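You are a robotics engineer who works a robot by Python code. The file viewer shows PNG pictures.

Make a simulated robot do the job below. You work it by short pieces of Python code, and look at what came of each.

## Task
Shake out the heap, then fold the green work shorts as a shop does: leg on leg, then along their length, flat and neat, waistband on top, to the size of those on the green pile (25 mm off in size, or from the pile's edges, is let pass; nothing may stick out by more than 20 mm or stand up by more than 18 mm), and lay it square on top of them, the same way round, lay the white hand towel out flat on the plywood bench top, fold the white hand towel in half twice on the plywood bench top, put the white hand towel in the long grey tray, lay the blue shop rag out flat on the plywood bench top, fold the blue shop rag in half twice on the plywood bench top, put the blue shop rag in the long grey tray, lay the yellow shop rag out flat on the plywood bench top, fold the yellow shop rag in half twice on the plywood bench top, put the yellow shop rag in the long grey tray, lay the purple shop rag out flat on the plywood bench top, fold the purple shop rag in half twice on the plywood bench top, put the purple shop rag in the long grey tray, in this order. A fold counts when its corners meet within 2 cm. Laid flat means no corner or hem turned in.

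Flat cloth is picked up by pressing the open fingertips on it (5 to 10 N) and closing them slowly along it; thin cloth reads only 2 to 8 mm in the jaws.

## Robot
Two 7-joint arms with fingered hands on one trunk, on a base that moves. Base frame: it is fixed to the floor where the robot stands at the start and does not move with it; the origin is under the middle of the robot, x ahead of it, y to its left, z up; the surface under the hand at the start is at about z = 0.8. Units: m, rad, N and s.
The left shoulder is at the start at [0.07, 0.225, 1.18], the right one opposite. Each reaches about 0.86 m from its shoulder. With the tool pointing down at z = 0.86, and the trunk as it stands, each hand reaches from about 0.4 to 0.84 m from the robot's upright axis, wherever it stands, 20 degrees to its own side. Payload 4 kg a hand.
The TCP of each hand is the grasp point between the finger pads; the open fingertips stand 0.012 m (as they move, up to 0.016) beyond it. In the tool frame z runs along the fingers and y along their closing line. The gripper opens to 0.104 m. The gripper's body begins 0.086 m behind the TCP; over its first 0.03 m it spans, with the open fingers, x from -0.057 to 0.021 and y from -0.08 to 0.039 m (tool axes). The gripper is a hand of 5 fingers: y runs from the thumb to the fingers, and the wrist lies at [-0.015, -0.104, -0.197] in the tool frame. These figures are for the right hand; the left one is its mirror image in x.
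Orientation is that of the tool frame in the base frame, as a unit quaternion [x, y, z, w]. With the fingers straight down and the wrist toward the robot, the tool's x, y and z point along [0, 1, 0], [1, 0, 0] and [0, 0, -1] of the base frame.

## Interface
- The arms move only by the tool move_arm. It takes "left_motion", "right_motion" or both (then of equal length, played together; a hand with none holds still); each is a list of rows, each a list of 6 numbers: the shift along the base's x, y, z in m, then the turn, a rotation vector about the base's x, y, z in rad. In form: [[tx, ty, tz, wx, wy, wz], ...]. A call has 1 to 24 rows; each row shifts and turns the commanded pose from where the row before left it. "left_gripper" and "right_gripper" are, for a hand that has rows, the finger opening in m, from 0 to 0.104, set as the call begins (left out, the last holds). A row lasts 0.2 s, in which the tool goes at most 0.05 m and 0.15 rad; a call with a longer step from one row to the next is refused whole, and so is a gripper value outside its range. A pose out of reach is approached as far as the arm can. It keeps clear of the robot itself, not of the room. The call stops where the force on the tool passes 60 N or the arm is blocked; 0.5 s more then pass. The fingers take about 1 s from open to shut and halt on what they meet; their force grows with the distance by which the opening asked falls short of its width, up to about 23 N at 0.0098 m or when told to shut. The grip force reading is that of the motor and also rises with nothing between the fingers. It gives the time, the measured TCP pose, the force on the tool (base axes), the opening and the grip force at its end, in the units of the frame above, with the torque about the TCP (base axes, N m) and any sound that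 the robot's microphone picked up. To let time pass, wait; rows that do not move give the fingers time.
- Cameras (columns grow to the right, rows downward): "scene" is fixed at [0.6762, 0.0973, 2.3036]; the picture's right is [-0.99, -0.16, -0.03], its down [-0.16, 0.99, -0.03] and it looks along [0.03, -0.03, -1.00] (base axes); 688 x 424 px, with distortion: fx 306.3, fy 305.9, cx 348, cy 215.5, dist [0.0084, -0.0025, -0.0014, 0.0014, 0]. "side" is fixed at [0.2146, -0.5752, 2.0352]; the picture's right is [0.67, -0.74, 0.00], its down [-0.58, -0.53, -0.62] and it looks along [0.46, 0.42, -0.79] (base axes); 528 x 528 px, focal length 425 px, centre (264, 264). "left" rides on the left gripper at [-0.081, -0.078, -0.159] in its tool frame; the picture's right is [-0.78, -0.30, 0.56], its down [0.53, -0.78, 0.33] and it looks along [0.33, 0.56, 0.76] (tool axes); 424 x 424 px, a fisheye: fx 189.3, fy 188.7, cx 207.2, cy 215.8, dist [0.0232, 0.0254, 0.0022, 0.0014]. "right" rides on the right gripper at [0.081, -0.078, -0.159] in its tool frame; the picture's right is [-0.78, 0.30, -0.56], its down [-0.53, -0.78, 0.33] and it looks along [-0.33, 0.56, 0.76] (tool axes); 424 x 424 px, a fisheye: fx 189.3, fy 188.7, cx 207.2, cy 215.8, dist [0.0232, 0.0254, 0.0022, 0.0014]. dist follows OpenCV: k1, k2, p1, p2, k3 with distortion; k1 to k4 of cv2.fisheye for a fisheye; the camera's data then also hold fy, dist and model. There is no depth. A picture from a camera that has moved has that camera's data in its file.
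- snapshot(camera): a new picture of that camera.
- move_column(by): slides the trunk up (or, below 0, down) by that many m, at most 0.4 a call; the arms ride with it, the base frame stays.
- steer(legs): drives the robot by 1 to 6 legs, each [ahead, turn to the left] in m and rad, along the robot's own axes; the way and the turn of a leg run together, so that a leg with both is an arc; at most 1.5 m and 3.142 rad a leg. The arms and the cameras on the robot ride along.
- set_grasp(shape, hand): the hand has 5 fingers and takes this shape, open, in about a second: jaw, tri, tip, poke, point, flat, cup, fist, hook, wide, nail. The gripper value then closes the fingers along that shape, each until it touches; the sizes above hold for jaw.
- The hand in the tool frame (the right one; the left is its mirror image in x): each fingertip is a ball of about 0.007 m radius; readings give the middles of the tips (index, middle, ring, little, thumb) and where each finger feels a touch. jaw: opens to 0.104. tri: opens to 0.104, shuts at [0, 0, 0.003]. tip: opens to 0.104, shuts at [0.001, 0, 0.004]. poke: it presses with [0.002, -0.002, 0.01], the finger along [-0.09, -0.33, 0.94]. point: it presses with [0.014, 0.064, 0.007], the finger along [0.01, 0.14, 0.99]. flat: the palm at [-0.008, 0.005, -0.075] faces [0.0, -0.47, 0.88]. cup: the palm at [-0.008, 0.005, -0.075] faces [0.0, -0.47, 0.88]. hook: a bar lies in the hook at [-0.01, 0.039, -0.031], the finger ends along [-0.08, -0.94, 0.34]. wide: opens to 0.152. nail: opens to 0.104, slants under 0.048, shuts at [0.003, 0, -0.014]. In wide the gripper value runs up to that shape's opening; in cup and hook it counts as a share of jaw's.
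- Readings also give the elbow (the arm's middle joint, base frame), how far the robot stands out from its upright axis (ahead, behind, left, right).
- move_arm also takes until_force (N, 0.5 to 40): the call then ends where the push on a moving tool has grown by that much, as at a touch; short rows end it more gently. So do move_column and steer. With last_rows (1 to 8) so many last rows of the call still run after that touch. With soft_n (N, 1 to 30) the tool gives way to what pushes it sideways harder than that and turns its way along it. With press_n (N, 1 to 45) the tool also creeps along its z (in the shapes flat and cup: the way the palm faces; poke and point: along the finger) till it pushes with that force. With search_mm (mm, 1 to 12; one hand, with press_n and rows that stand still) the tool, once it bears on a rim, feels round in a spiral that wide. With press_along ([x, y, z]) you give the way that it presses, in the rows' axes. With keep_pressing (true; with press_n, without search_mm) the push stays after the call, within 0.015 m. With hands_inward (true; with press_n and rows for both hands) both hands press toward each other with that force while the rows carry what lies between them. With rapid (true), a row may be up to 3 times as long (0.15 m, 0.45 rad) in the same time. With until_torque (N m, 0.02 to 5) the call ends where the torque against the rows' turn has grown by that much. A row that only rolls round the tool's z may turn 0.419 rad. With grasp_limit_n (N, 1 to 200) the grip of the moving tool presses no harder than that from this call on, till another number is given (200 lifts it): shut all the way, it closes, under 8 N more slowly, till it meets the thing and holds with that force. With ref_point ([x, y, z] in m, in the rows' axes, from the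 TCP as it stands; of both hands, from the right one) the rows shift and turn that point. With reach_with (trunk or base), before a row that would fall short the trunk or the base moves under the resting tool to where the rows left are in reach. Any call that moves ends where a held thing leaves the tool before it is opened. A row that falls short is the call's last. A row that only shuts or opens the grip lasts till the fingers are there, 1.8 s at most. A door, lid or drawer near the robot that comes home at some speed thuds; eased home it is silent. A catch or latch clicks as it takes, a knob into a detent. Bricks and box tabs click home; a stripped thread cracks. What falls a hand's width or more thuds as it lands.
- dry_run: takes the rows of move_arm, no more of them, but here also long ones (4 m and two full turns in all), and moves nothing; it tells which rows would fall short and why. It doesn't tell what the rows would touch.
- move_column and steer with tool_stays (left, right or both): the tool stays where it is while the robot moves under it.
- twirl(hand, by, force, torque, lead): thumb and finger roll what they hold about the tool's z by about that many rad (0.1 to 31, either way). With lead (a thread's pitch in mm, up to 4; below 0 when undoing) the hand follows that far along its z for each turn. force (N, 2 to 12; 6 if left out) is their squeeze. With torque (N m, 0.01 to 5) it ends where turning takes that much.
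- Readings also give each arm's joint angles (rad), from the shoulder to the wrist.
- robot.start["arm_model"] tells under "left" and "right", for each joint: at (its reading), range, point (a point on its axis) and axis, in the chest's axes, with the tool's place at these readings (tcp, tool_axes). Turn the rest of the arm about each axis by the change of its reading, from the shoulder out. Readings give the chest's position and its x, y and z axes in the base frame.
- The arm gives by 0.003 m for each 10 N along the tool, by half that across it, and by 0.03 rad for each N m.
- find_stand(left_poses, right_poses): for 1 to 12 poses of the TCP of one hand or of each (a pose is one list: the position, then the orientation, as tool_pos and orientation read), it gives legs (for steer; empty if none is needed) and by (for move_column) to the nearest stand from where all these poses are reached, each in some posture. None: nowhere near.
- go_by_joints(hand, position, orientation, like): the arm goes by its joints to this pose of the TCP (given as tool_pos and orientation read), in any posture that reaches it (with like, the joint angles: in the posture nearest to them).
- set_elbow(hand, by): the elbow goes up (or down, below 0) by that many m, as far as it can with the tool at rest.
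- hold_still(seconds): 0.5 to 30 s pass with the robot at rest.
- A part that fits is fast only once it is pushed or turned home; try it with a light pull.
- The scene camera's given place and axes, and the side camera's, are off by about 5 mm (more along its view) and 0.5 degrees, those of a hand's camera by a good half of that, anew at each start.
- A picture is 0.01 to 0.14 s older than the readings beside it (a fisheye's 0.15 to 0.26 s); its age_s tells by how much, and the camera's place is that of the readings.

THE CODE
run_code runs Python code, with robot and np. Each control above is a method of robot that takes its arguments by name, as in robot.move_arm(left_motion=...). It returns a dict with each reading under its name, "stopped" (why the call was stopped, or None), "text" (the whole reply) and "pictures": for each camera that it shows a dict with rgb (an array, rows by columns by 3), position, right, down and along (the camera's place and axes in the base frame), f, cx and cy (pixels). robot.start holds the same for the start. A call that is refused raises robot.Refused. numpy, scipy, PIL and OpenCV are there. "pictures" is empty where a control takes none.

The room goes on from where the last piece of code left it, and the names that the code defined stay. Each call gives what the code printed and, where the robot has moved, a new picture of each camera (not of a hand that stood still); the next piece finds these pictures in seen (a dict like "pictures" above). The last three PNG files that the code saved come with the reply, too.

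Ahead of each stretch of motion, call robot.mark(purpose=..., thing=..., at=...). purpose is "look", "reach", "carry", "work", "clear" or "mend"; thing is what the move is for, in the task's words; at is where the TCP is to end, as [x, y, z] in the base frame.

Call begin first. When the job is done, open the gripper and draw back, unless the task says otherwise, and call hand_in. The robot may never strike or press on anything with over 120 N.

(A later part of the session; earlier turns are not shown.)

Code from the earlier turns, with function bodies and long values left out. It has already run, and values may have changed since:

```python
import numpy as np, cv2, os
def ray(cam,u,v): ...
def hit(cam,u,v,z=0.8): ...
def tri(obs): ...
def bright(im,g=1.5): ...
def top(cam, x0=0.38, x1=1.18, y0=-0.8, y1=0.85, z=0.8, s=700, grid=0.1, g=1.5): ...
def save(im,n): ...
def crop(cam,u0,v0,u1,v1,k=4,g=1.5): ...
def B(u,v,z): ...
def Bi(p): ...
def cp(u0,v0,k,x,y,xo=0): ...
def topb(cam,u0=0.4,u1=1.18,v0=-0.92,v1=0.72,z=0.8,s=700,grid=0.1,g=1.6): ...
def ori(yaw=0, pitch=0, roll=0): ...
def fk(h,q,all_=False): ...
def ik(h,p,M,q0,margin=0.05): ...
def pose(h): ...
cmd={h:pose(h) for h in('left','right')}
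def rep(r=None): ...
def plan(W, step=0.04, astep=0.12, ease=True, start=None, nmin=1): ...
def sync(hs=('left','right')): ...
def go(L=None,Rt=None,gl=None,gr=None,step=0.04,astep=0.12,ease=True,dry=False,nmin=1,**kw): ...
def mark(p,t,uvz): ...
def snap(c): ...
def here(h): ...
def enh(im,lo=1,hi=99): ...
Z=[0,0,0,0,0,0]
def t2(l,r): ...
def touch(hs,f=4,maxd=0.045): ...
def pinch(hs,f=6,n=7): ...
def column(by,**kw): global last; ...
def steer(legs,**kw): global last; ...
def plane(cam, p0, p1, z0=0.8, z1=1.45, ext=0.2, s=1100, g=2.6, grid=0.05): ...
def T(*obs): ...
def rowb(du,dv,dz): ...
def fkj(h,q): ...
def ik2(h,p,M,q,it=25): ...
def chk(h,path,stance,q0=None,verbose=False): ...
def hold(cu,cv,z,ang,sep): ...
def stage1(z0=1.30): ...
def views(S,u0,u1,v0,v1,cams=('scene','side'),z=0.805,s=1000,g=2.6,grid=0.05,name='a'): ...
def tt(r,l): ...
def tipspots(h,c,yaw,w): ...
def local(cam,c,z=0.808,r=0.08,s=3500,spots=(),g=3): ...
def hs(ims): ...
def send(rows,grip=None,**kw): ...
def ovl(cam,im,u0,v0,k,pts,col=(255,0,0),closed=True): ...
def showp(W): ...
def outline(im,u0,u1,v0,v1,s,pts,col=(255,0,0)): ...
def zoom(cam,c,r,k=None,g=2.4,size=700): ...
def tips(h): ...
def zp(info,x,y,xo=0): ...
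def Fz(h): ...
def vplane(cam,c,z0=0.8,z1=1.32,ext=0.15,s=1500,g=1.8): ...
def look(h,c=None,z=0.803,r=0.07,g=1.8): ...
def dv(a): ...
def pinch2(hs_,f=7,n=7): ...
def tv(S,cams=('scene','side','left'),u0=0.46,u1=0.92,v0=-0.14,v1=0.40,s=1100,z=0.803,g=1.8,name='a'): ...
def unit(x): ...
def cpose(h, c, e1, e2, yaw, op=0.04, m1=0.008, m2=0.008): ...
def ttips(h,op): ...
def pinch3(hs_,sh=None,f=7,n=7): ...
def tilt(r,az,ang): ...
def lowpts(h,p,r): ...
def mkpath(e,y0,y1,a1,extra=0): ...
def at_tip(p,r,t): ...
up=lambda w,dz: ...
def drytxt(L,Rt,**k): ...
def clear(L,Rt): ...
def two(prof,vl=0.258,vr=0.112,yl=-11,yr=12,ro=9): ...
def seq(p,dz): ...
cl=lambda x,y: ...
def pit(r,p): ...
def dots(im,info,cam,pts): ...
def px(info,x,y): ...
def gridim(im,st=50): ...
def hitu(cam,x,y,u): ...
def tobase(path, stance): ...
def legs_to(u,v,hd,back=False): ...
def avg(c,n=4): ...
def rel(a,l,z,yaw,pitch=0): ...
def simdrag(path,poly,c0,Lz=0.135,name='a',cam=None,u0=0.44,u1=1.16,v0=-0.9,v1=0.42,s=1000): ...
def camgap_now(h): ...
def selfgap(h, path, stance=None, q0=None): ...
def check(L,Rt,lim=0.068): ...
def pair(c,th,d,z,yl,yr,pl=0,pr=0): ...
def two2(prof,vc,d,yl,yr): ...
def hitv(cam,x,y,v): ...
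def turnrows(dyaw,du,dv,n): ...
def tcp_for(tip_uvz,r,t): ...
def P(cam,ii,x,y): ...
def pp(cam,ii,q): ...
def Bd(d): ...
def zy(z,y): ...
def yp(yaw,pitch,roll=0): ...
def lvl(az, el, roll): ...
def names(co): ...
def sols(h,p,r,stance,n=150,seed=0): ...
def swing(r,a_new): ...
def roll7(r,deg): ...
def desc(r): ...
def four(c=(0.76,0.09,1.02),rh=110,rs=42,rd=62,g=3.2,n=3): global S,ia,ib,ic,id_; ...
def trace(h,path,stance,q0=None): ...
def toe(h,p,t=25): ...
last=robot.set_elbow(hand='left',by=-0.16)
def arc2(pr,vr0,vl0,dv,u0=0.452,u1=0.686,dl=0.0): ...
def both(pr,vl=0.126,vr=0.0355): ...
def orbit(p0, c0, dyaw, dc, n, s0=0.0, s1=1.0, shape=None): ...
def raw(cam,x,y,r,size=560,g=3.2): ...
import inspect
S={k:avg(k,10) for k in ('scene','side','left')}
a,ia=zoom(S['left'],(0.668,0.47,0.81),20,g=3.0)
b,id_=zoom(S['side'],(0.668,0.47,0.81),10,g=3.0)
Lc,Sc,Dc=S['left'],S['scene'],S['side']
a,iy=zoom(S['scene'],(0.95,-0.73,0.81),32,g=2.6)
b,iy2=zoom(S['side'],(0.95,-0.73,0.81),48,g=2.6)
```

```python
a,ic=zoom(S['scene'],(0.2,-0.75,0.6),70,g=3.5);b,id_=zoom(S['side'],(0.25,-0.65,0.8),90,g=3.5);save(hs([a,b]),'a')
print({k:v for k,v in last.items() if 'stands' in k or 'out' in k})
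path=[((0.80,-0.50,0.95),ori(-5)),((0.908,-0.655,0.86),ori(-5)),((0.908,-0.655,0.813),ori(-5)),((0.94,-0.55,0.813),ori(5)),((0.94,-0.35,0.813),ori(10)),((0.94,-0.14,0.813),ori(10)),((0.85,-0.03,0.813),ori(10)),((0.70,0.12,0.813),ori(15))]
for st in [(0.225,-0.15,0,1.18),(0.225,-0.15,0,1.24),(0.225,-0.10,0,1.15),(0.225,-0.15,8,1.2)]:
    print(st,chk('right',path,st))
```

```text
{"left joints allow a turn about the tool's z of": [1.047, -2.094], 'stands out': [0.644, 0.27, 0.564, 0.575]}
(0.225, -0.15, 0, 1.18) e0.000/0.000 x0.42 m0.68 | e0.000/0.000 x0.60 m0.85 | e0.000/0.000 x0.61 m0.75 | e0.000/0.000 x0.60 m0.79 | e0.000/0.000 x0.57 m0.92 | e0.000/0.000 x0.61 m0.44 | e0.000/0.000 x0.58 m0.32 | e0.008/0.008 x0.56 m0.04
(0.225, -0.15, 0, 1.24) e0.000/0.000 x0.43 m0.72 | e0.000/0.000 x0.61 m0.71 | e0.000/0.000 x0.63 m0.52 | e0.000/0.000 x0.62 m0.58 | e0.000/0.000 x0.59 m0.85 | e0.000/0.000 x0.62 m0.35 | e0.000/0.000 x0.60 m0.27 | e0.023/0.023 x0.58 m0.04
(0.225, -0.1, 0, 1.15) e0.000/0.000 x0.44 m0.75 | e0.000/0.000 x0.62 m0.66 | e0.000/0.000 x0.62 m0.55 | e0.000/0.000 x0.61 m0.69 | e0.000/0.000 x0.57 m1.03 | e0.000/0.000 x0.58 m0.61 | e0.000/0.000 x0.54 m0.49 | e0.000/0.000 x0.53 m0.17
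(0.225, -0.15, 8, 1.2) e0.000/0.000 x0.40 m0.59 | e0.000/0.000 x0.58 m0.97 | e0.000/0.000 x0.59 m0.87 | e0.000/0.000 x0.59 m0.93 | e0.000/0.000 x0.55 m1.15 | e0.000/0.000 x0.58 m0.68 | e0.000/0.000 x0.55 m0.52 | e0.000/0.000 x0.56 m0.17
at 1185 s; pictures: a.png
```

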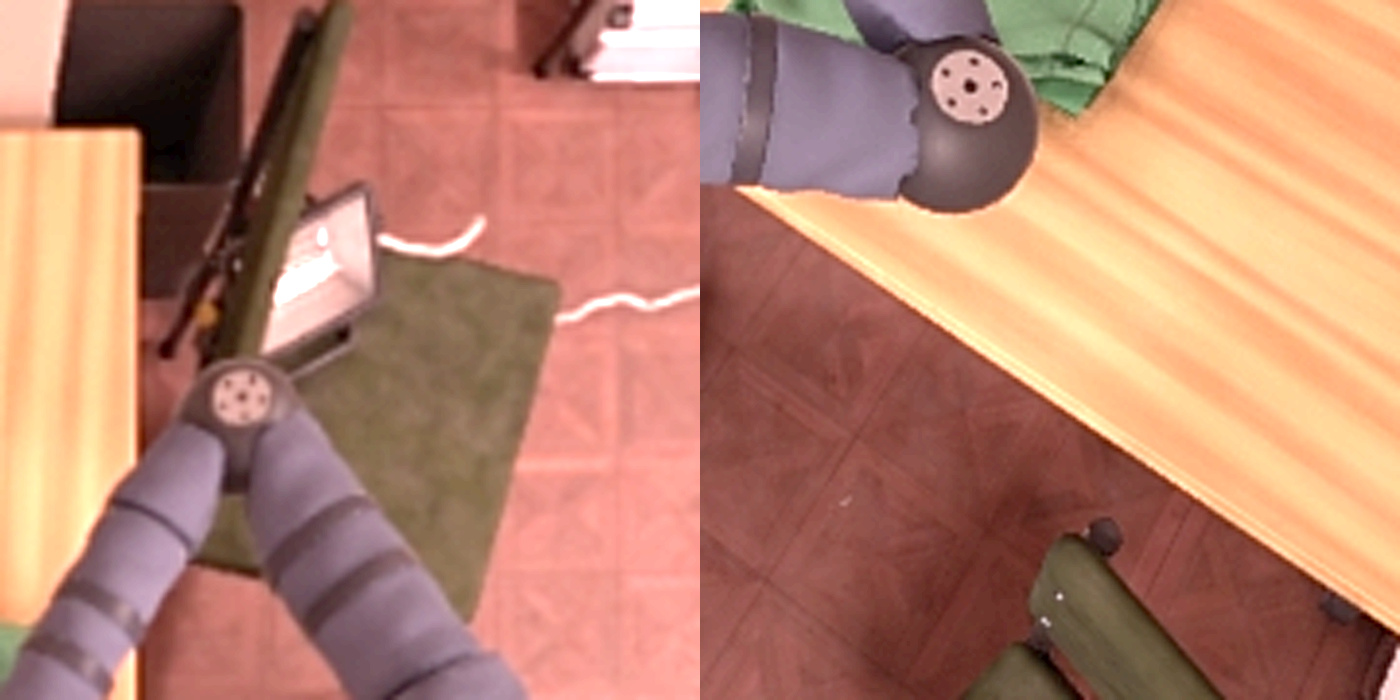

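```python
Sc,Dc=S['scene'],S['side']
for z in (0.7,0.8,0.85,0.9,0.95,1.0):
    p=Bi(hit(Dc,*px(id_,365,540),z));print(z,p.round(3),np.round(pp(Sc,ic,p)),Bi(hit(Sc,*px(ic,340,0),z)).round(3))
path=[((0.80,-0.50,0.95),ori(-5)),((0.908,-0.655,0.86),ori(-5)),((0.908,-0.655,0.813),ori(-5)),((0.94,-0.55,0.813),ori(5)),((0.94,-0.35,0.813),ori(10)),((0.94,-0.14,0.813),ori(10)),((0.85,-0.03,0.813),ori(10)),((0.72,0.12,0.813),ori(20))]
for st in [(0.225,-0.10,10,1.17),(0.225,-0.08,12,1.15),(0.225,-0.11,12,1.18)]:
    print(st,chk('right',path,st))
```

```text
0.7 [ 0.413 -0.578  0.7  ] [174. 474.] [ 0.241 -1.079  0.7  ]
0.8 [ 0.391 -0.579  0.8  ] [213. 436.] [ 0.268 -1.012  0.8  ]
0.85 [ 0.381 -0.58   0.85 ] [235. 415.] [ 0.282 -0.979  0.85 ]
0.9 [ 0.37  -0.581  0.9  ] [258. 392.] [ 0.296 -0.945  0.9  ]
0.95 [ 0.359 -0.582  0.95 ] [283. 368.] [ 0.31  -0.912  0.95 ]
1.0 [ 0.348 -0.583  1.   ] [310. 342.] [ 0.323 -0.878  1.   ]
(0.225, -0.1, 10, 1.17) e0.000/0.000 x0.41 m0.64 | e0.000/0.000 x0.60 m0.84 | e0.000/0.000 x0.61 m0.74 | e0.000/0.000 x0.59 m0.88 | e0.000/0.000 x0.54 m1.20 | e0.000/0.000 x0.55 m0.89 | e0.000/0.000 x0.51 m0.74 | e0.000/0.000 x0.51 m0.41
(0.225, -0.08, 12, 1.15) e0.000/0.000 x0.42 m0.66 | e0.000/0.000 x0.60 m0.79 | e0.000/0.000 x0.61 m0.70 | e0.000/0.000 x0.59 m0.88 | e0.000/0.000 x0.53 m1.18 | e0.000/0.000 x0.53 m1.00 | e0.000/0.000 x0.49 m0.75 | e0.000/0.000 x0.48 m0.51
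(0.225, -0.11, 12, 1.18) e0.000/0.000 x0.40 m0.61 | e0.000/0.000 x0.59 m0.90 | e0.000/0.000 x0.60 m0.80 | e0.000/0.000 x0.59 m0.93 | e0.000/0.000 x0.53 m1.18 | e0.000/0.000 x0.55 m0.92 | e0.000/0.000 x0.51 m0.76 | e0.000/0.000 x0.51 m0.42
at 1185 s; pictures: none, as the robot has not moved
```

```python
L=[((0.74,0.46,1.02),toe('left',0,5)),((0.62,0.30,1.07),ori(-10))]
Rt=[((0.70,-0.15,1.035),ori(5)),((0.68,-0.17,1.07),ori(0))]
if check(L,Rt):
    mark('clear','blue shop rag',L[-1][0])
    go(L,Rt,gl=0.05,gr=0.05,step=0.045)
    mark('reach','yellow shop rag',(0.908,-0.655,0.86))
    steer(legs_to(0.225,-0.10,10))
    column(1.17-last['chest'][0][2] if isinstance(last.get('chest'),list) else -0.07);rep()
```

```text
every row is in reach | left cam/forearm [0.107, 0.107] | right cam/forearm [0.107, 0.107] | hands 0.281
base uv [ 0.228 -0.099] heading 10.0 None
t 1198.2 stopped None base [0.24, -0.0634, 0.324] chest z 1.1738
  left uvz [0.5818 0.2064 0.9986] yaw 1 z [-0.  0. -1.] F [-0.6, 0.0, -0.3] w 0.0494 g 0.0 q [ 0.68  1.14 -0.47  2.51  1.04 -1.61  0.89] el [0.31 0.45 1.07]
  right uvz [ 0.7255 -0.2498  1.0004] yaw 10 z [ 0.  0. -1.] F [0.5, -0.6, 0.1] w 0.0504 g 0.1 q [ 1.3   1.17 -1.17  2.33  1.01 -1.46  1.11] el [ 0.53 -0.57  1.14]
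at 1198 s; pictures: scene, right, left, side
```

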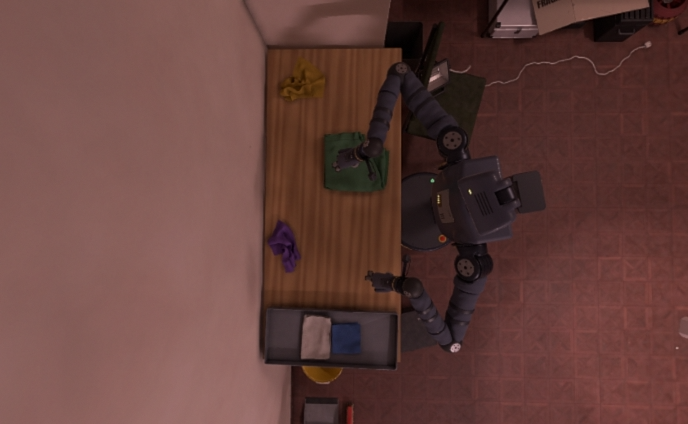

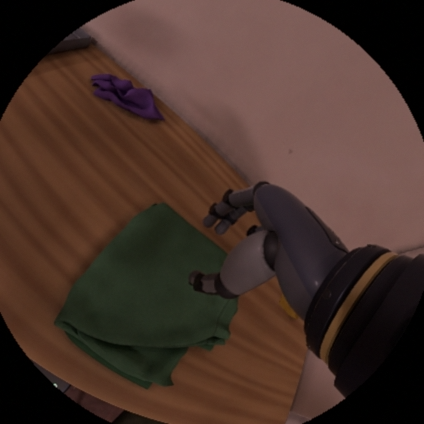

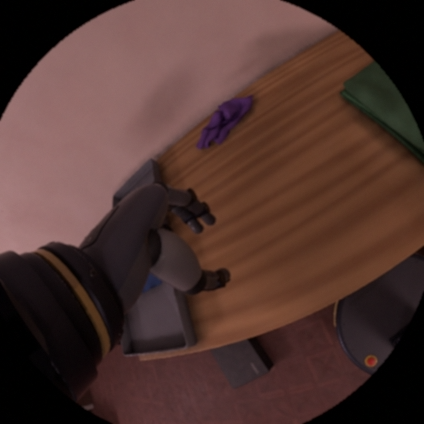

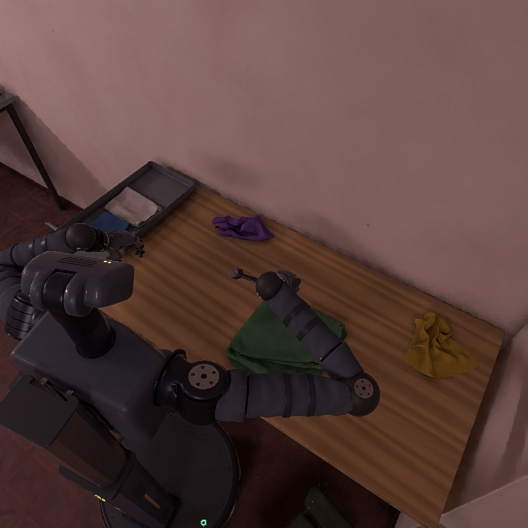

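```python
Rt=[((0.83,-0.52,0.97),ori(3)),((0.905,-0.652,0.875),ori(0))]
if check(None,Rt):
    mark('reach','yellow shop rag',(0.912,-0.657,0.813))
    go(None,Rt,gr=0.044,step=0.045);rep()
S={k:avg(k,5) for k in ('scene','side','right')}
a,ib=zoom(S['right'],(0.93,-0.67,0.81),80,g=2.2);save(hs([a,topb(S['right'],0.78,1.14,-0.91,-0.55,z=0.803,s=1945,g=2.2,grid=0.05)[:700,:700]]),'a')
print(tips('right').round(3))
```

```text
every row is in reach | right cam/forearm [0.107, 0.107] | hands 0.295
t 1201.0 stopped None base [0.24, -0.0634, 0.324] chest z 1.1706
  left uvz [0.5829 0.2044 0.9999] yaw 1 z [-0.  0. -1.] F [-0.7, -0.1, 0.3] w 0.0494 g 0.1 q [ 0.69  1.13 -0.46  2.51  1.04 -1.62  0.89] el [0.31 0.45 1.07]
  right uvz [ 0.9036 -0.65    0.8736] yaw 0 z [-0.01  0.   -1.  ] F [0.2, -0.3, -0.1] w 0.0441 g 0.1 q [ 1.12  1.23 -1.23  0.87  1.69 -0.79 -0.29] el [ 0.5  -0.59  1.12]
[[ 0.932 -0.641  0.869]
 [ 0.933 -0.659  0.87 ]
 [ 0.897 -0.675  0.928]
 [ 0.896 -0.686  0.935]
 [ 0.874 -0.649  0.872]]
at 1201 s; pictures: scene, right, side, a.png
```

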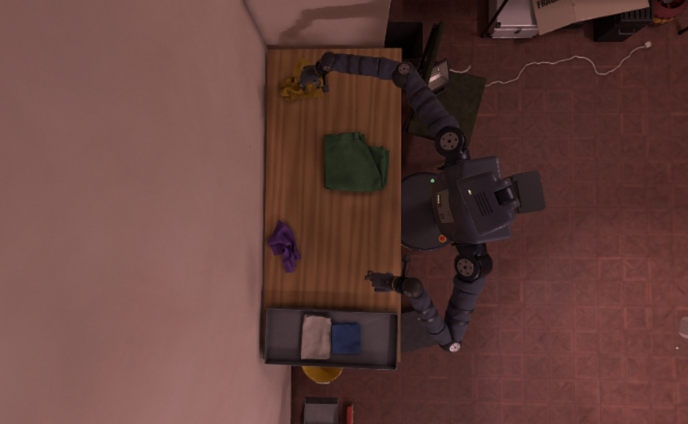

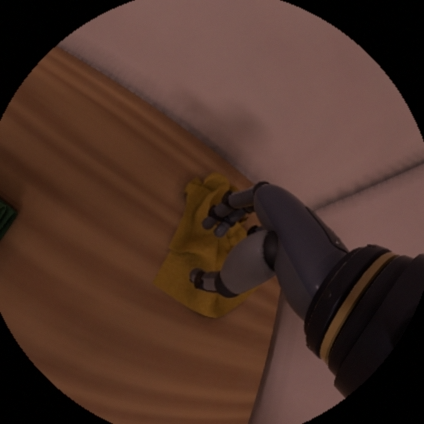

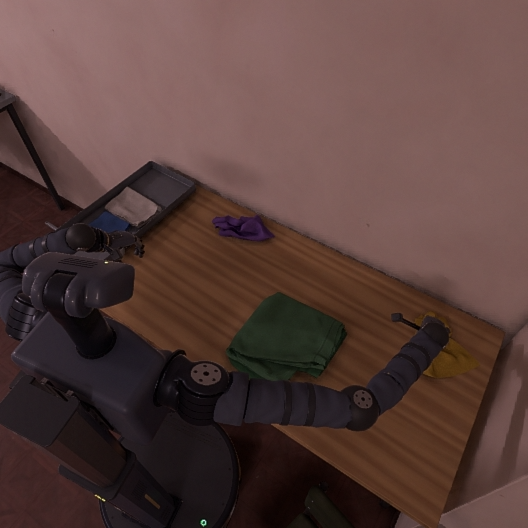

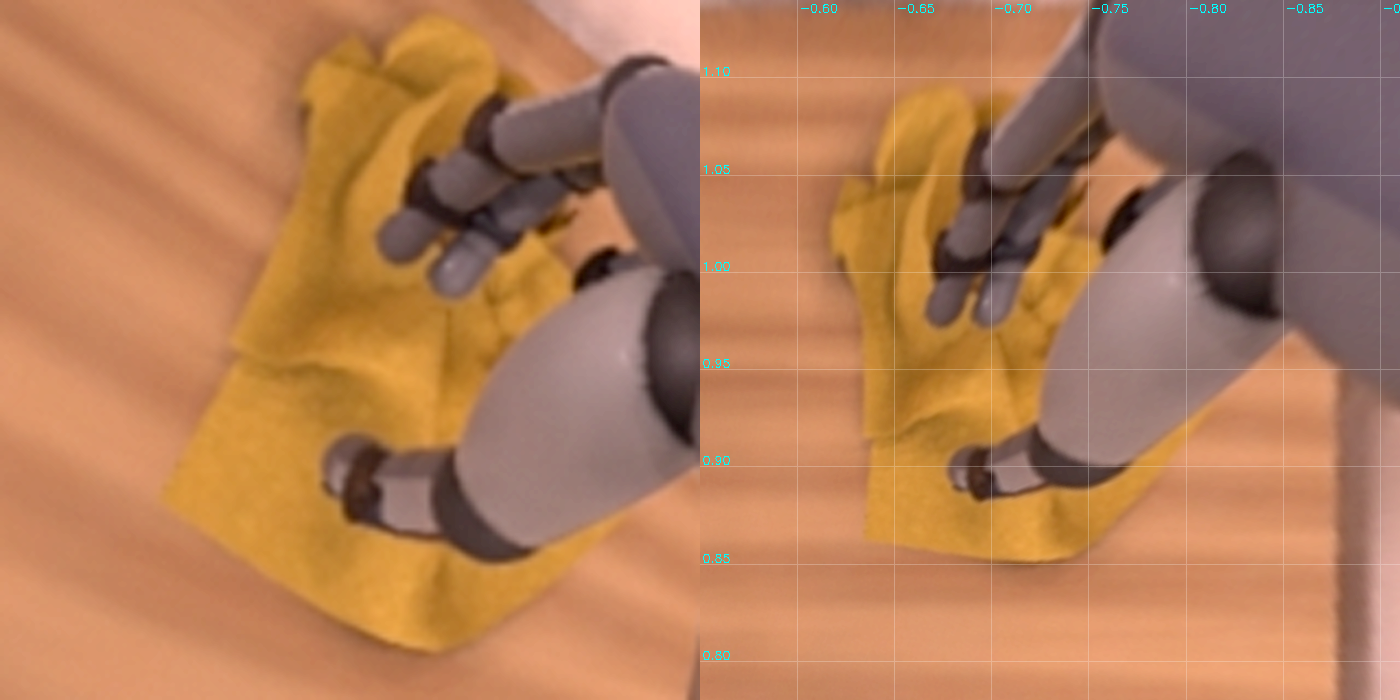

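```python
go(None,[((0.913,-0.660,0.84),ori(0)),((0.914,-0.660,0.818),ori(0))],step=0.02)
send({'right':[Z]*5},press_n=3);print(Bi(last['right_tool_pos']).round(4),last['right_contact_force'],tips('right').round(3))
def prows(h,W,step=0.03,astep=0.1):
    z=Bi(cmd[h][0])[2]
    r=plan({h:[((p[0],p[1],z),q) for p,q in W]},step,astep)[h];r[:,2]=0;return r
mark('work','yellow shop rag',(0.945,-0.50,0.813))
r=prows('right',[((0.935,-0.62),ori(2)),((0.945,-0.55),ori(5)),((0.947,-0.48),ori(7))],step=0.022)
send({'right':r},press_n=3);rep()
S={k:avg(k,4) for k in ('scene','side','right')}
tv(S,('scene','side','right'),0.76,1.15,-0.80,-0.36,s=1060,g=2.2)
```

```text
[ 0.9135 -0.662   0.8126] [0.1, -0.1, 0.9] [[ 0.942 -0.653  0.808]
 [ 0.943 -0.671  0.809]
 [ 0.907 -0.687  0.867]
 [ 0.906 -0.698  0.874]
 [ 0.884 -0.661  0.811]]
t 1205.9 stopped None base [0.24, -0.0634, 0.324] chest z 1.1706
  left uvz [0.5827 0.2044 0.9999] yaw 1 z [-0.  0. -1.] F [0.7, -0.3, 0.1] w 0.0494 g 0.0 q [ 0.69  1.13 -0.46  2.51  1.04 -1.62  0.89] el [0.31 0.45 1.07]
  right uvz [ 0.9478 -0.4809  0.8125] yaw 7 z [ 0. -0. -1.] F [-0.6, -0.2, 3.1] w 0.0444 g 0.1 q [ 1.08  1.03 -1.29  1.07  1.34 -0.68  0.13] el [ 0.55 -0.55  1.09]
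at 1206 s; pictures: scene, right, side, a.png
```

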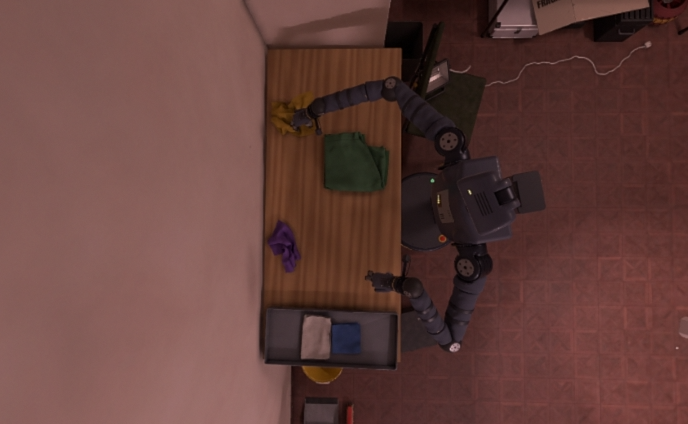

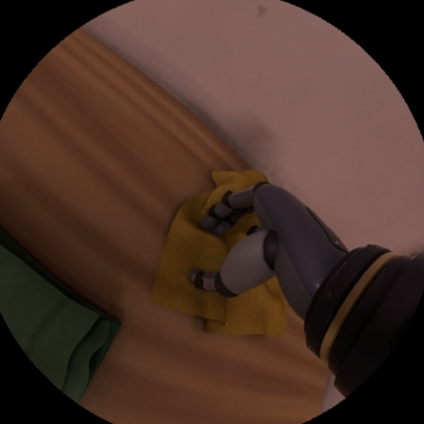

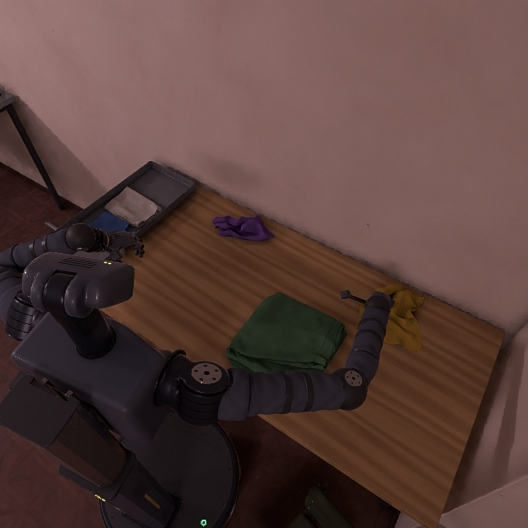

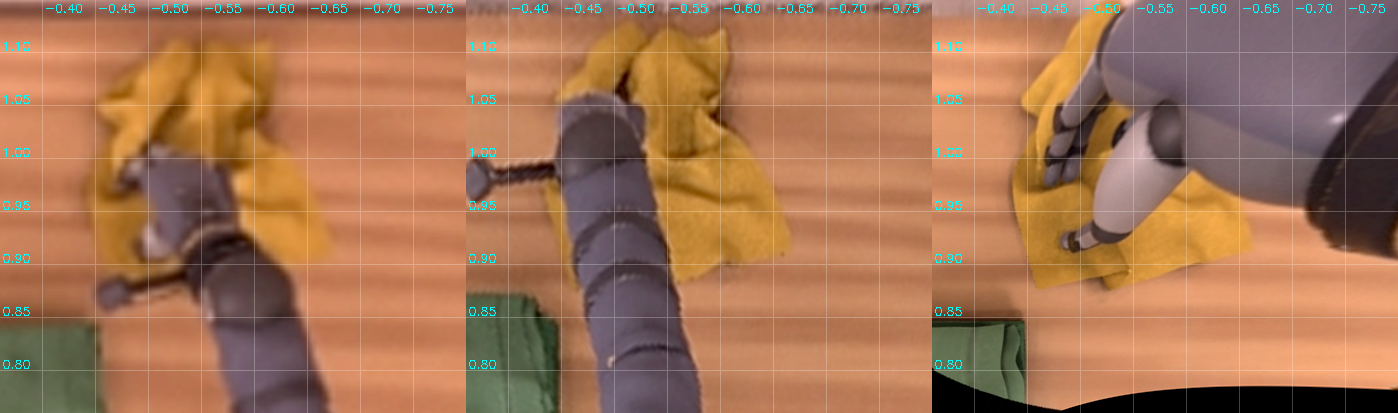

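```python
mark('work','yellow shop rag',(0.935,-0.11,0.813))
r=prows('right',[((0.945,-0.35),ori(4)),((0.943,-0.20),ori(2)),((0.935,-0.115),ori(2))],step=0.03)
send({'right':r},press_n=3);rep()
S={k:avg(k,4) for k in ('scene','side','right')}
tv(S,('scene','side','right'),0.72,1.15,-0.38,0.10,s=970,g=2.2)
```

```text
t 1209.2 stopped None base [0.24, -0.0634, 0.324] chest z 1.1706
  left uvz [0.5825 0.2044 1.    ] yaw 1 z [-0.  0. -1.] F [1.2, -0.4, 0.2] w 0.0494 g 0.1 q [ 0.69  1.13 -0.46  2.51  1.04 -1.62  0.89] el [0.31 0.45 1.07]
  right uvz [ 0.9344 -0.1129  0.813 ] yaw 2 z [ 0. -0. -1.] F [0.0, -1.1, 2.8] w 0.044 g 0.0 q [ 1.12  0.41 -1.3   1.21  0.61 -1.13  1.04] el [ 0.63 -0.37  1.04]
at 1209 s; pictures: scene, right, side, a.png
```

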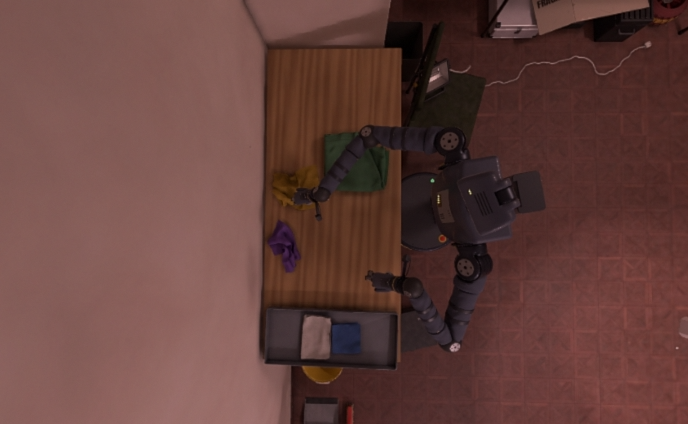

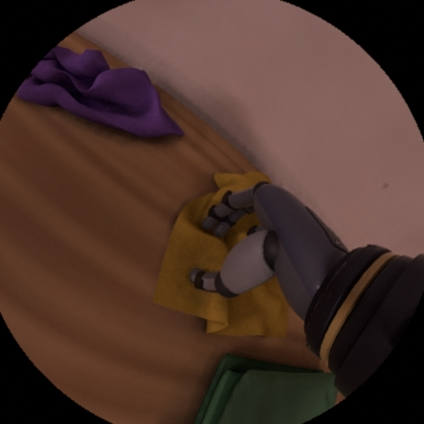

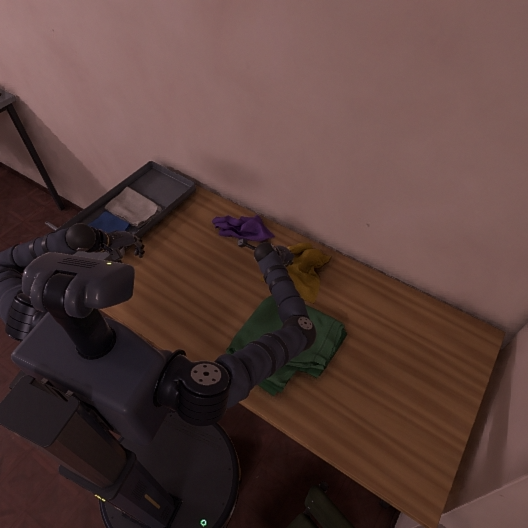

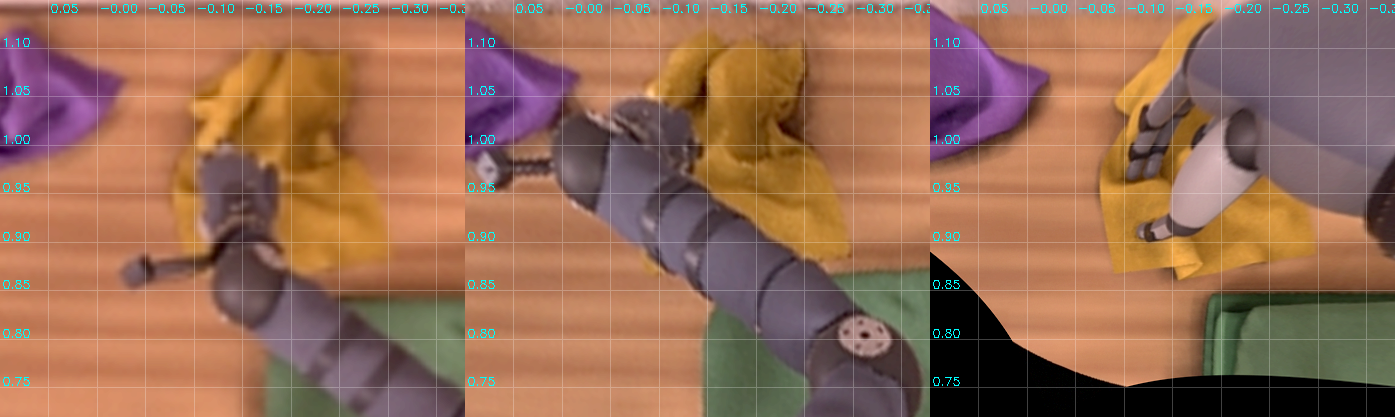

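```python
import cv2
poly=np.array([(-0.064,0.023),(-0.07,-0.05),(-0.046,-0.185),(0.08,-0.135),(0.165,-0.14),(0.165,-0.05),(0.11,0.017),(0.02,0.037)])
dense=np.vstack([np.linspace(poly[i],poly[(i+1)%len(poly)],8,endpoint=False) for i in range(len(poly))])
pile=np.array([(0.845,-0.182),(0.80,-0.166),(0.53,-0.166),(0.53,-0.45),(0.845,-0.45)])
purp=np.array([(1.068,-0.028),(1.02,0.0),(0.99,0.05),(0.975,0.11),(0.955,0.16),(0.99,0.23),(1.12,0.1)])
def sd(pl,pts):
    c=(pl*1000).astype(np.float32);return -max(cv2.pointPolygonTest(c,(float(p[0]*1000),float(p[1]*1000)),True) for p in pts)/1000
def clr(u,v,a):
    a=np.radians(a);M=np.array([[np.cos(a),-np.sin(a)],[np.sin(a),np.cos(a)]]);q=dense@M.T+[u,v]
    return sd(pile,q),sd(purp,q),1.133-q[:,0].max()
for s in np.arange(0.0,0.32,0.03):
    best=[]
    for a in (0,15,30,45):
        b=max(((min(clr(0.934-0.707*s+0.707*t,-0.113+0.707*s+0.707*t,a)),t) for t in np.arange(-0.06,0.06,0.005)))
        best.append((a,round(b[0],3),round(0.934-0.707*s+0.707*b[1],3),round(-0.113+0.707*s+0.707*b[1],3)))
    print(round(s,2),[tuple(map(float,x)) for x in best])
```

```text
0.0 [(0.0, 0.027, 0.941, -0.106), (15.0, 0.018, 0.92, -0.127), (30.0, 0.011, 0.909, -0.138), (45.0, 0.008, 0.909, -0.138)]
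0.03 [(0.0, 0.03, 0.934, -0.071), (15.0, 0.022, 0.913, -0.092), (30.0, 0.018, 0.902, -0.102), (45.0, 0.015, 0.892, -0.113)]
0.06 [(0.0, 0.017, 0.92, -0.042), (15.0, 0.022, 0.902, -0.06), (30.0, 0.017, 0.885, -0.078), (45.0, 0.008, 0.867, -0.095)]
0.09 [(0.0, 0.007, 0.902, -0.018), (15.0, 0.017, 0.881, -0.039), (30.0, 0.013, 0.86, -0.06), (45.0, 0.011, 0.846, -0.074)]
0.12 [(0.0, 0.002, 0.885, 0.007), (15.0, 0.007, 0.863, -0.014), (30.0, 0.011, 0.839, -0.039), (45.0, 0.012, 0.821, -0.056)]
0.15 [(0.0, 0.01, 0.86, 0.025), (15.0, 0.001, 0.842, 0.007), (30.0, 0.013, 0.821, -0.014), (45.0, 0.016, 0.8, -0.035)]
0.18 [(0.0, 0.021, 0.835, 0.043), (15.0, 0.011, 0.821, 0.028), (30.0, 0.014, 0.803, 0.011), (45.0, 0.02, 0.778, -0.014)]
0.21 [(0.0, 0.038, 0.807, 0.057), (15.0, 0.021, 0.796, 0.046), (30.0, 0.024, 0.782, 0.032), (45.0, 0.028, 0.757, 0.007)]
0.24 [(0.0, 0.052, 0.778, 0.071), (15.0, 0.039, 0.771, 0.064), (30.0, 0.034, 0.757, 0.05), (45.0, 0.038, 0.736, 0.028)]
0.27 [(0.0, 0.069, 0.754, 0.088), (15.0, 0.058, 0.75, 0.085), (30.0, 0.049, 0.733, 0.067), (45.0, 0.054, 0.715, 0.05)]
0.3 [(0.0, 0.087, 0.733, 0.11), (15.0, 0.077, 0.725, 0.103), (30.0, 0.068, 0.708, 0.085), (45.0, 0.07, 0.69, 0.067)]
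at 1209 s; pictures: none, as the robot has not moved
```

```python
W=[((0.922,-0.078),ori(12)),((0.902,-0.054),ori(22)),((0.881,-0.034),ori(27)),((0.862,-0.011),ori(29)),((0.841,0.009),ori(29)),((0.82,0.03),ori(27)),((0.77,0.075),ori(22)),((0.66,0.15),ori(14))]
L=[((0.60,0.39,1.0),ori(0))]
print(chk('right',[((p[0],p[1],0.813),q) for p,q in W],(0.228,-0.099,10,1.17)))
mark('work','yellow shop rag',(0.66,0.15,0.813))
go(L,None,step=0.048)
if check(None,[((p[0],p[1],0.814),q) for p,q in W]):
    r=prows('right',W,step=0.022,astep=0.08);print(len(r))
    send({'right':r},press_n=3);rep()
S={k:avg(k,4) for k in ('scene','side','right')}
tv(S,('scene','side','right'),0.46,1.15,-0.20,0.30,s=930,g=2.2)
```

```text
e0.000/0.000 x0.55 m0.78 | e0.000/0.000 x0.54 m0.78 | e0.000/0.000 x0.53 m0.77 | e0.000/0.000 x0.53 m0.74 | e0.000/0.000 x0.52 m0.71 | e0.000/0.000 x0.51 m0.66 | e0.000/0.000 x0.50 m0.54 | e0.000/0.000 x0.50 m0.27
every row is in reach | right cam/forearm [0.107, 0.107, 0.107, 0.107, 0.107, 0.107, 0.107, 0.107] | hands 0.142
20
t 1215.3 stopped None base [0.24, -0.0634, 0.324] chest z 1.1727
  left uvz [0.6002 0.3894 1.0006] yaw 0 z [-0.  0. -1.] F [-0.1, 0.5, 0.0] w 0.0494 g 0.2 q [ 0.4   1.79 -0.46  2.08  1.53 -0.81  0.32] el [0.19 0.45 1.24]
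  right uvz [0.6599 0.1495 0.813 ] yaw 14 z [ 0.  0. -1.] F [0.4, -1.7, 2.7] w 0.0445 g 0.0 q [ 0.92 -0.13 -1.42  1.48  0.26 -1.6   1.38] el [ 0.58 -0.2   0.98]
at 1215 s; pictures: scene, right, left, side, a.png
```

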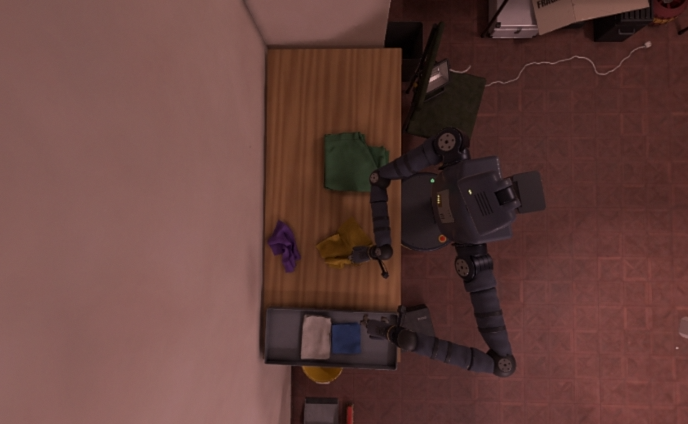

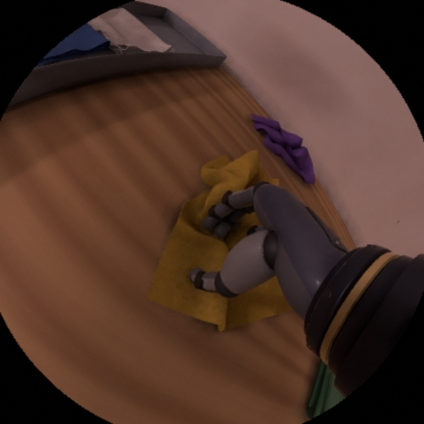

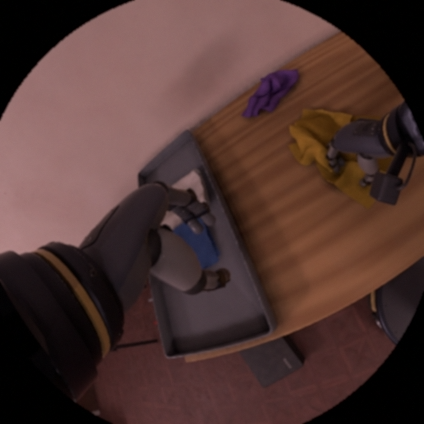

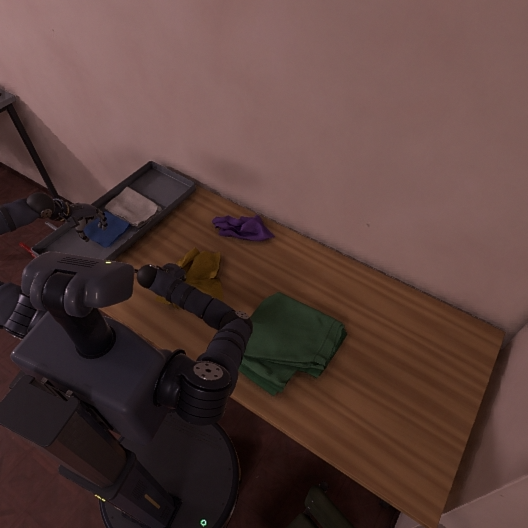

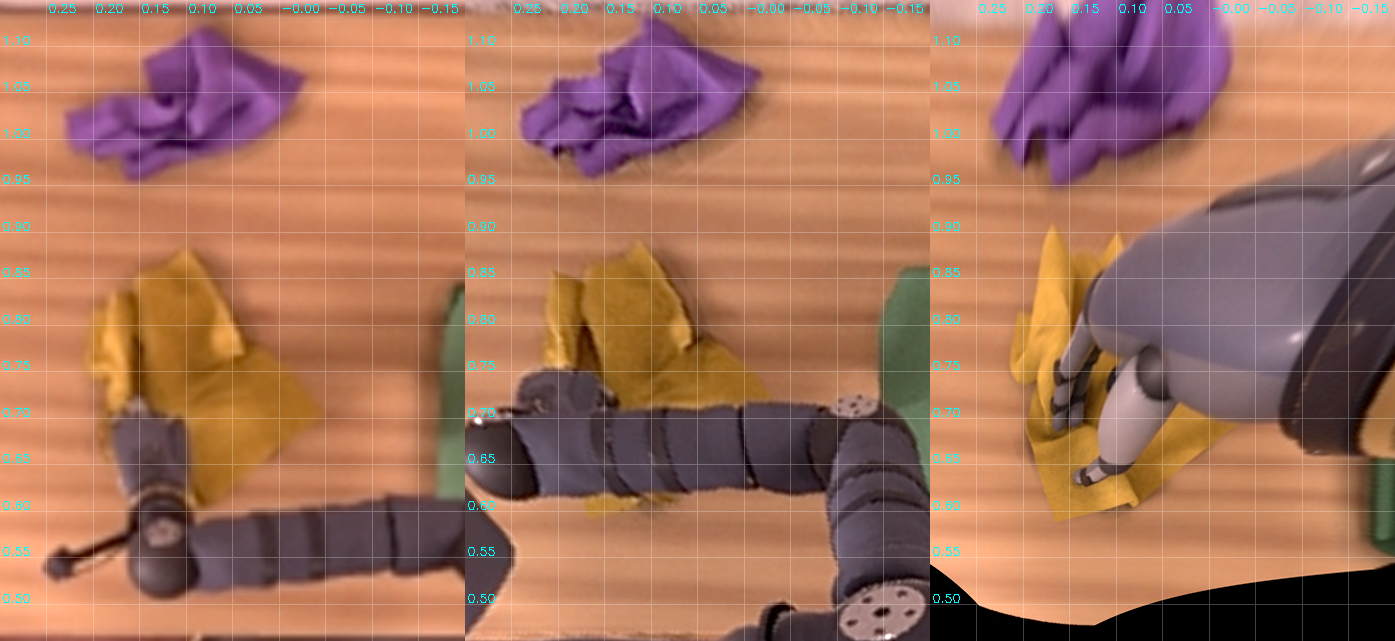

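```python
Rt=[((0.66,0.148,0.85),ori(14)),((0.70,0.02,0.93),ori(20)),((0.76,-0.14,0.94),ori(25))]
L=[((0.60,0.385,1.0),ori(0)),((0.63,0.32,0.97),ori(0)),((0.68,0.24,0.94),ori(0))]
if check(L,Rt):
    mark('clear','yellow shop rag',Rt[-1][0])
    go(L,Rt,step=0.045)
    mark('reach','yellow shop rag',(0.62,0.17,0.90))
    column(0.072)
    steer(legs_to(0.095,0.07,0,back=True));rep()
S={k:avg(k,4) for k in ('scene','side','right','left')}
tv(S,('scene','side'),0.46,0.95,-0.15,0.33,s=1450,g=2.2)
a,ia=zoom(S['left'],(0.68,0.1,0.81),100,g=2.2);b,ib=zoom(S['right'],(0.68,0.1,0.81),100,g=2.2);save(hs([a,b]),'b')
```

```text
every row is in reach | left cam/forearm [0.107, 0.107, 0.107] | right cam/forearm [0.107, 0.107, 0.107] | hands 0.108
base uv [0.093 0.07 ] heading 0.6 None
t 1226.0 stopped None base [0.0815, 0.0833, 0.16] chest z 1.2455
  left uvz [0.5966 0.3244 1.0116] yaw -10 z [-0. -0. -1.] F [0.2, -1.3, -0.1] w 0.0494 g 0.1 q [ 0.64  0.96 -0.55  2.14  0.85 -1.44  0.63] el [0.29 0.56 1.1 ]
  right uvz [ 0.6112 -0.0633  1.0113] yaw 15 z [-0. -0. -1.] F [-1.0, -0.1, 0.6] w 0.0443 g 0.1 q [ 1.22  0.84 -1.29  2.09  0.86 -1.32  0.98] el [ 0.39 -0.38  1.17]
at 1226 s; pictures: scene, right, left, side, a.png, b.png
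```

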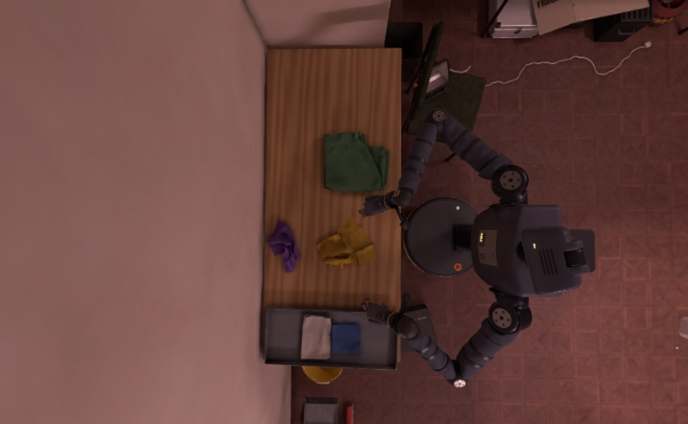

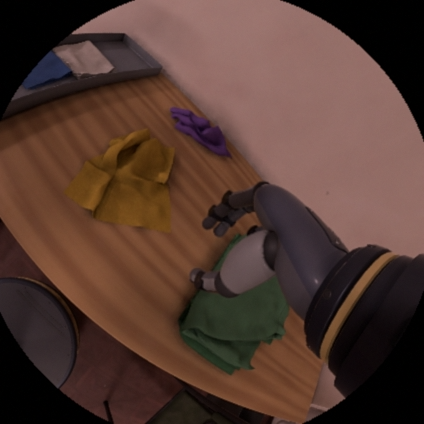

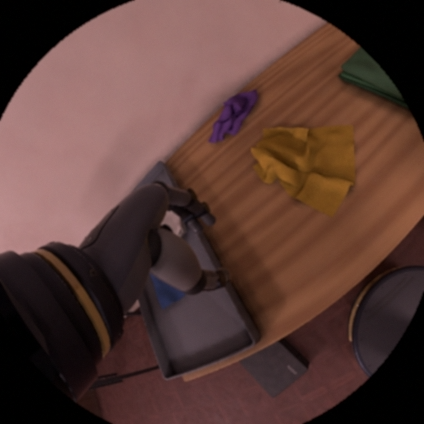

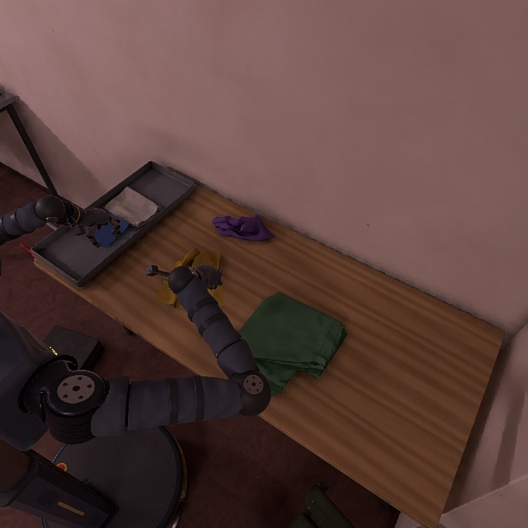

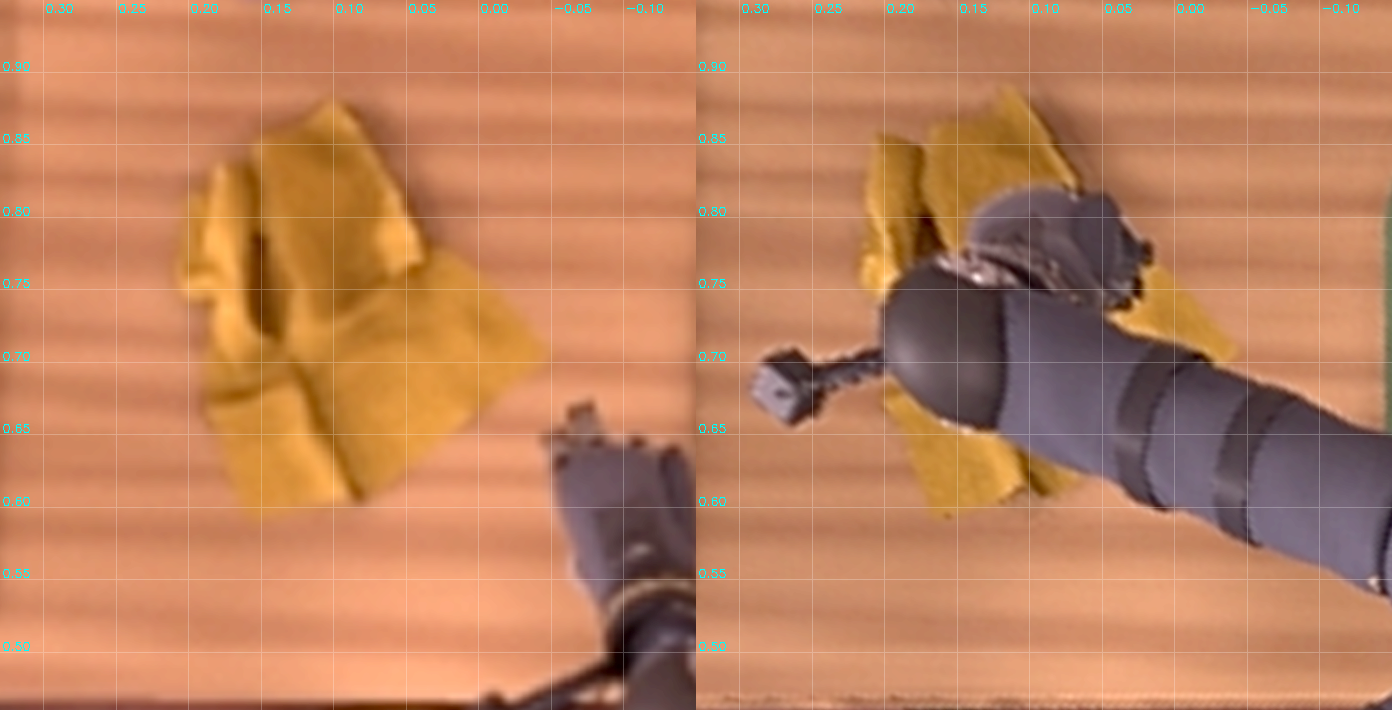

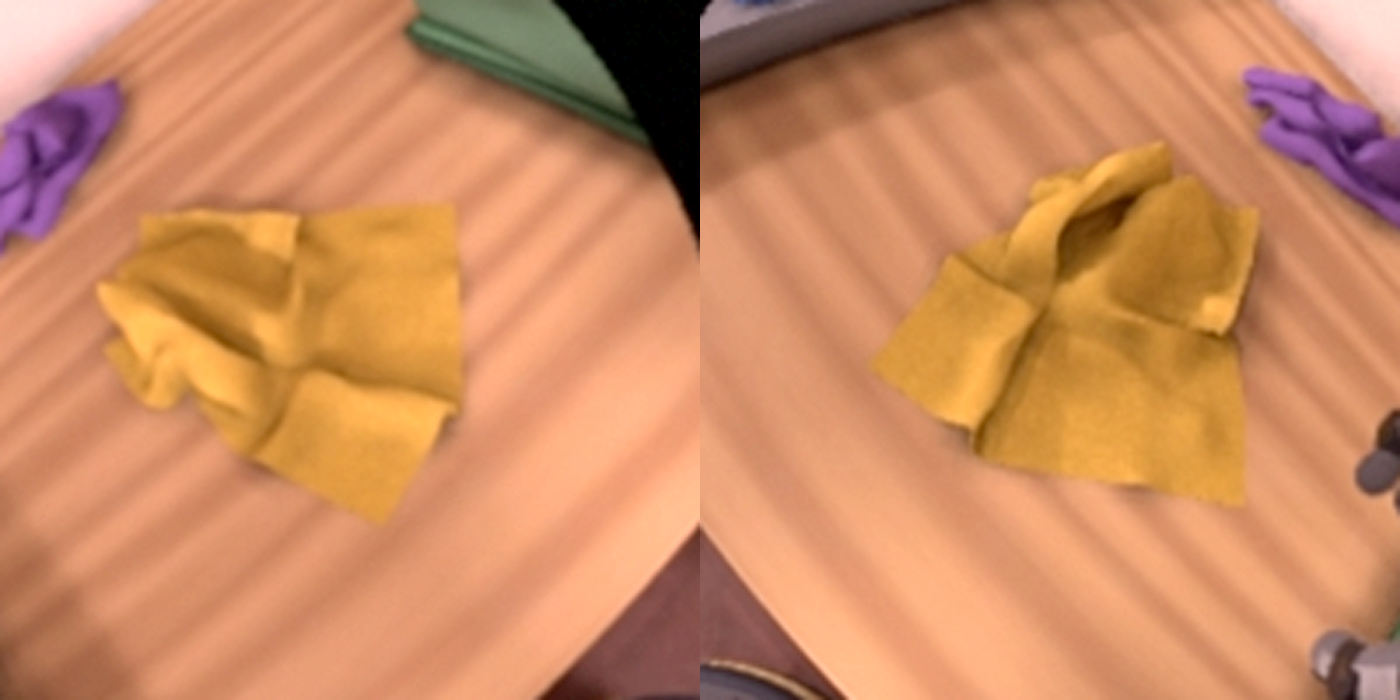

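```python
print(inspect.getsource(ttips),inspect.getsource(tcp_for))
Lc,Rc_=S['left'],S['right']
print('A',T(P(Lc,ia,387,525),P(Rc_,ib,170,367)),'B',T(P(Lc,ia,455,204),P(Rc_,ib,545,507)))
print('pleat',T(P(Lc,ia,460,410),P(Rc_,ib,275,462)),T(P(Lc,ia,440,422),P(Rc_,ib,262,425)),'C',T(P(Lc,ia,298,216),P(Rc_,ib,527,336)))
def thp(h,uv,r,z=0.810,op=0.05): return (tuple(tcp_for((uv[0],uv[1],z),r,ttips(h,op)[2])),r)
print(ttips('left',0.05))
```

```text
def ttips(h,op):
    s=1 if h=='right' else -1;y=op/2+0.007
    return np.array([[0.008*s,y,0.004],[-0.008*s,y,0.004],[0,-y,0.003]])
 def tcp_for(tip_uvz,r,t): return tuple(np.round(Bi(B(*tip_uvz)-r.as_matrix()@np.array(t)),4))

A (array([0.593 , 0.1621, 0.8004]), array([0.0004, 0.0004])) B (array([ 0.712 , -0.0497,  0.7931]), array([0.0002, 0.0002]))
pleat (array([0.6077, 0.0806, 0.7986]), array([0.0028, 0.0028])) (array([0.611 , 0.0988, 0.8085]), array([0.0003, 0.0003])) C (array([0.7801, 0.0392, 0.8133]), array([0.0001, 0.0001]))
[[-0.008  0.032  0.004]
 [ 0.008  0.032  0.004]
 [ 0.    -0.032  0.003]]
at 1226 s; pictures: none, as the robot has not moved
```

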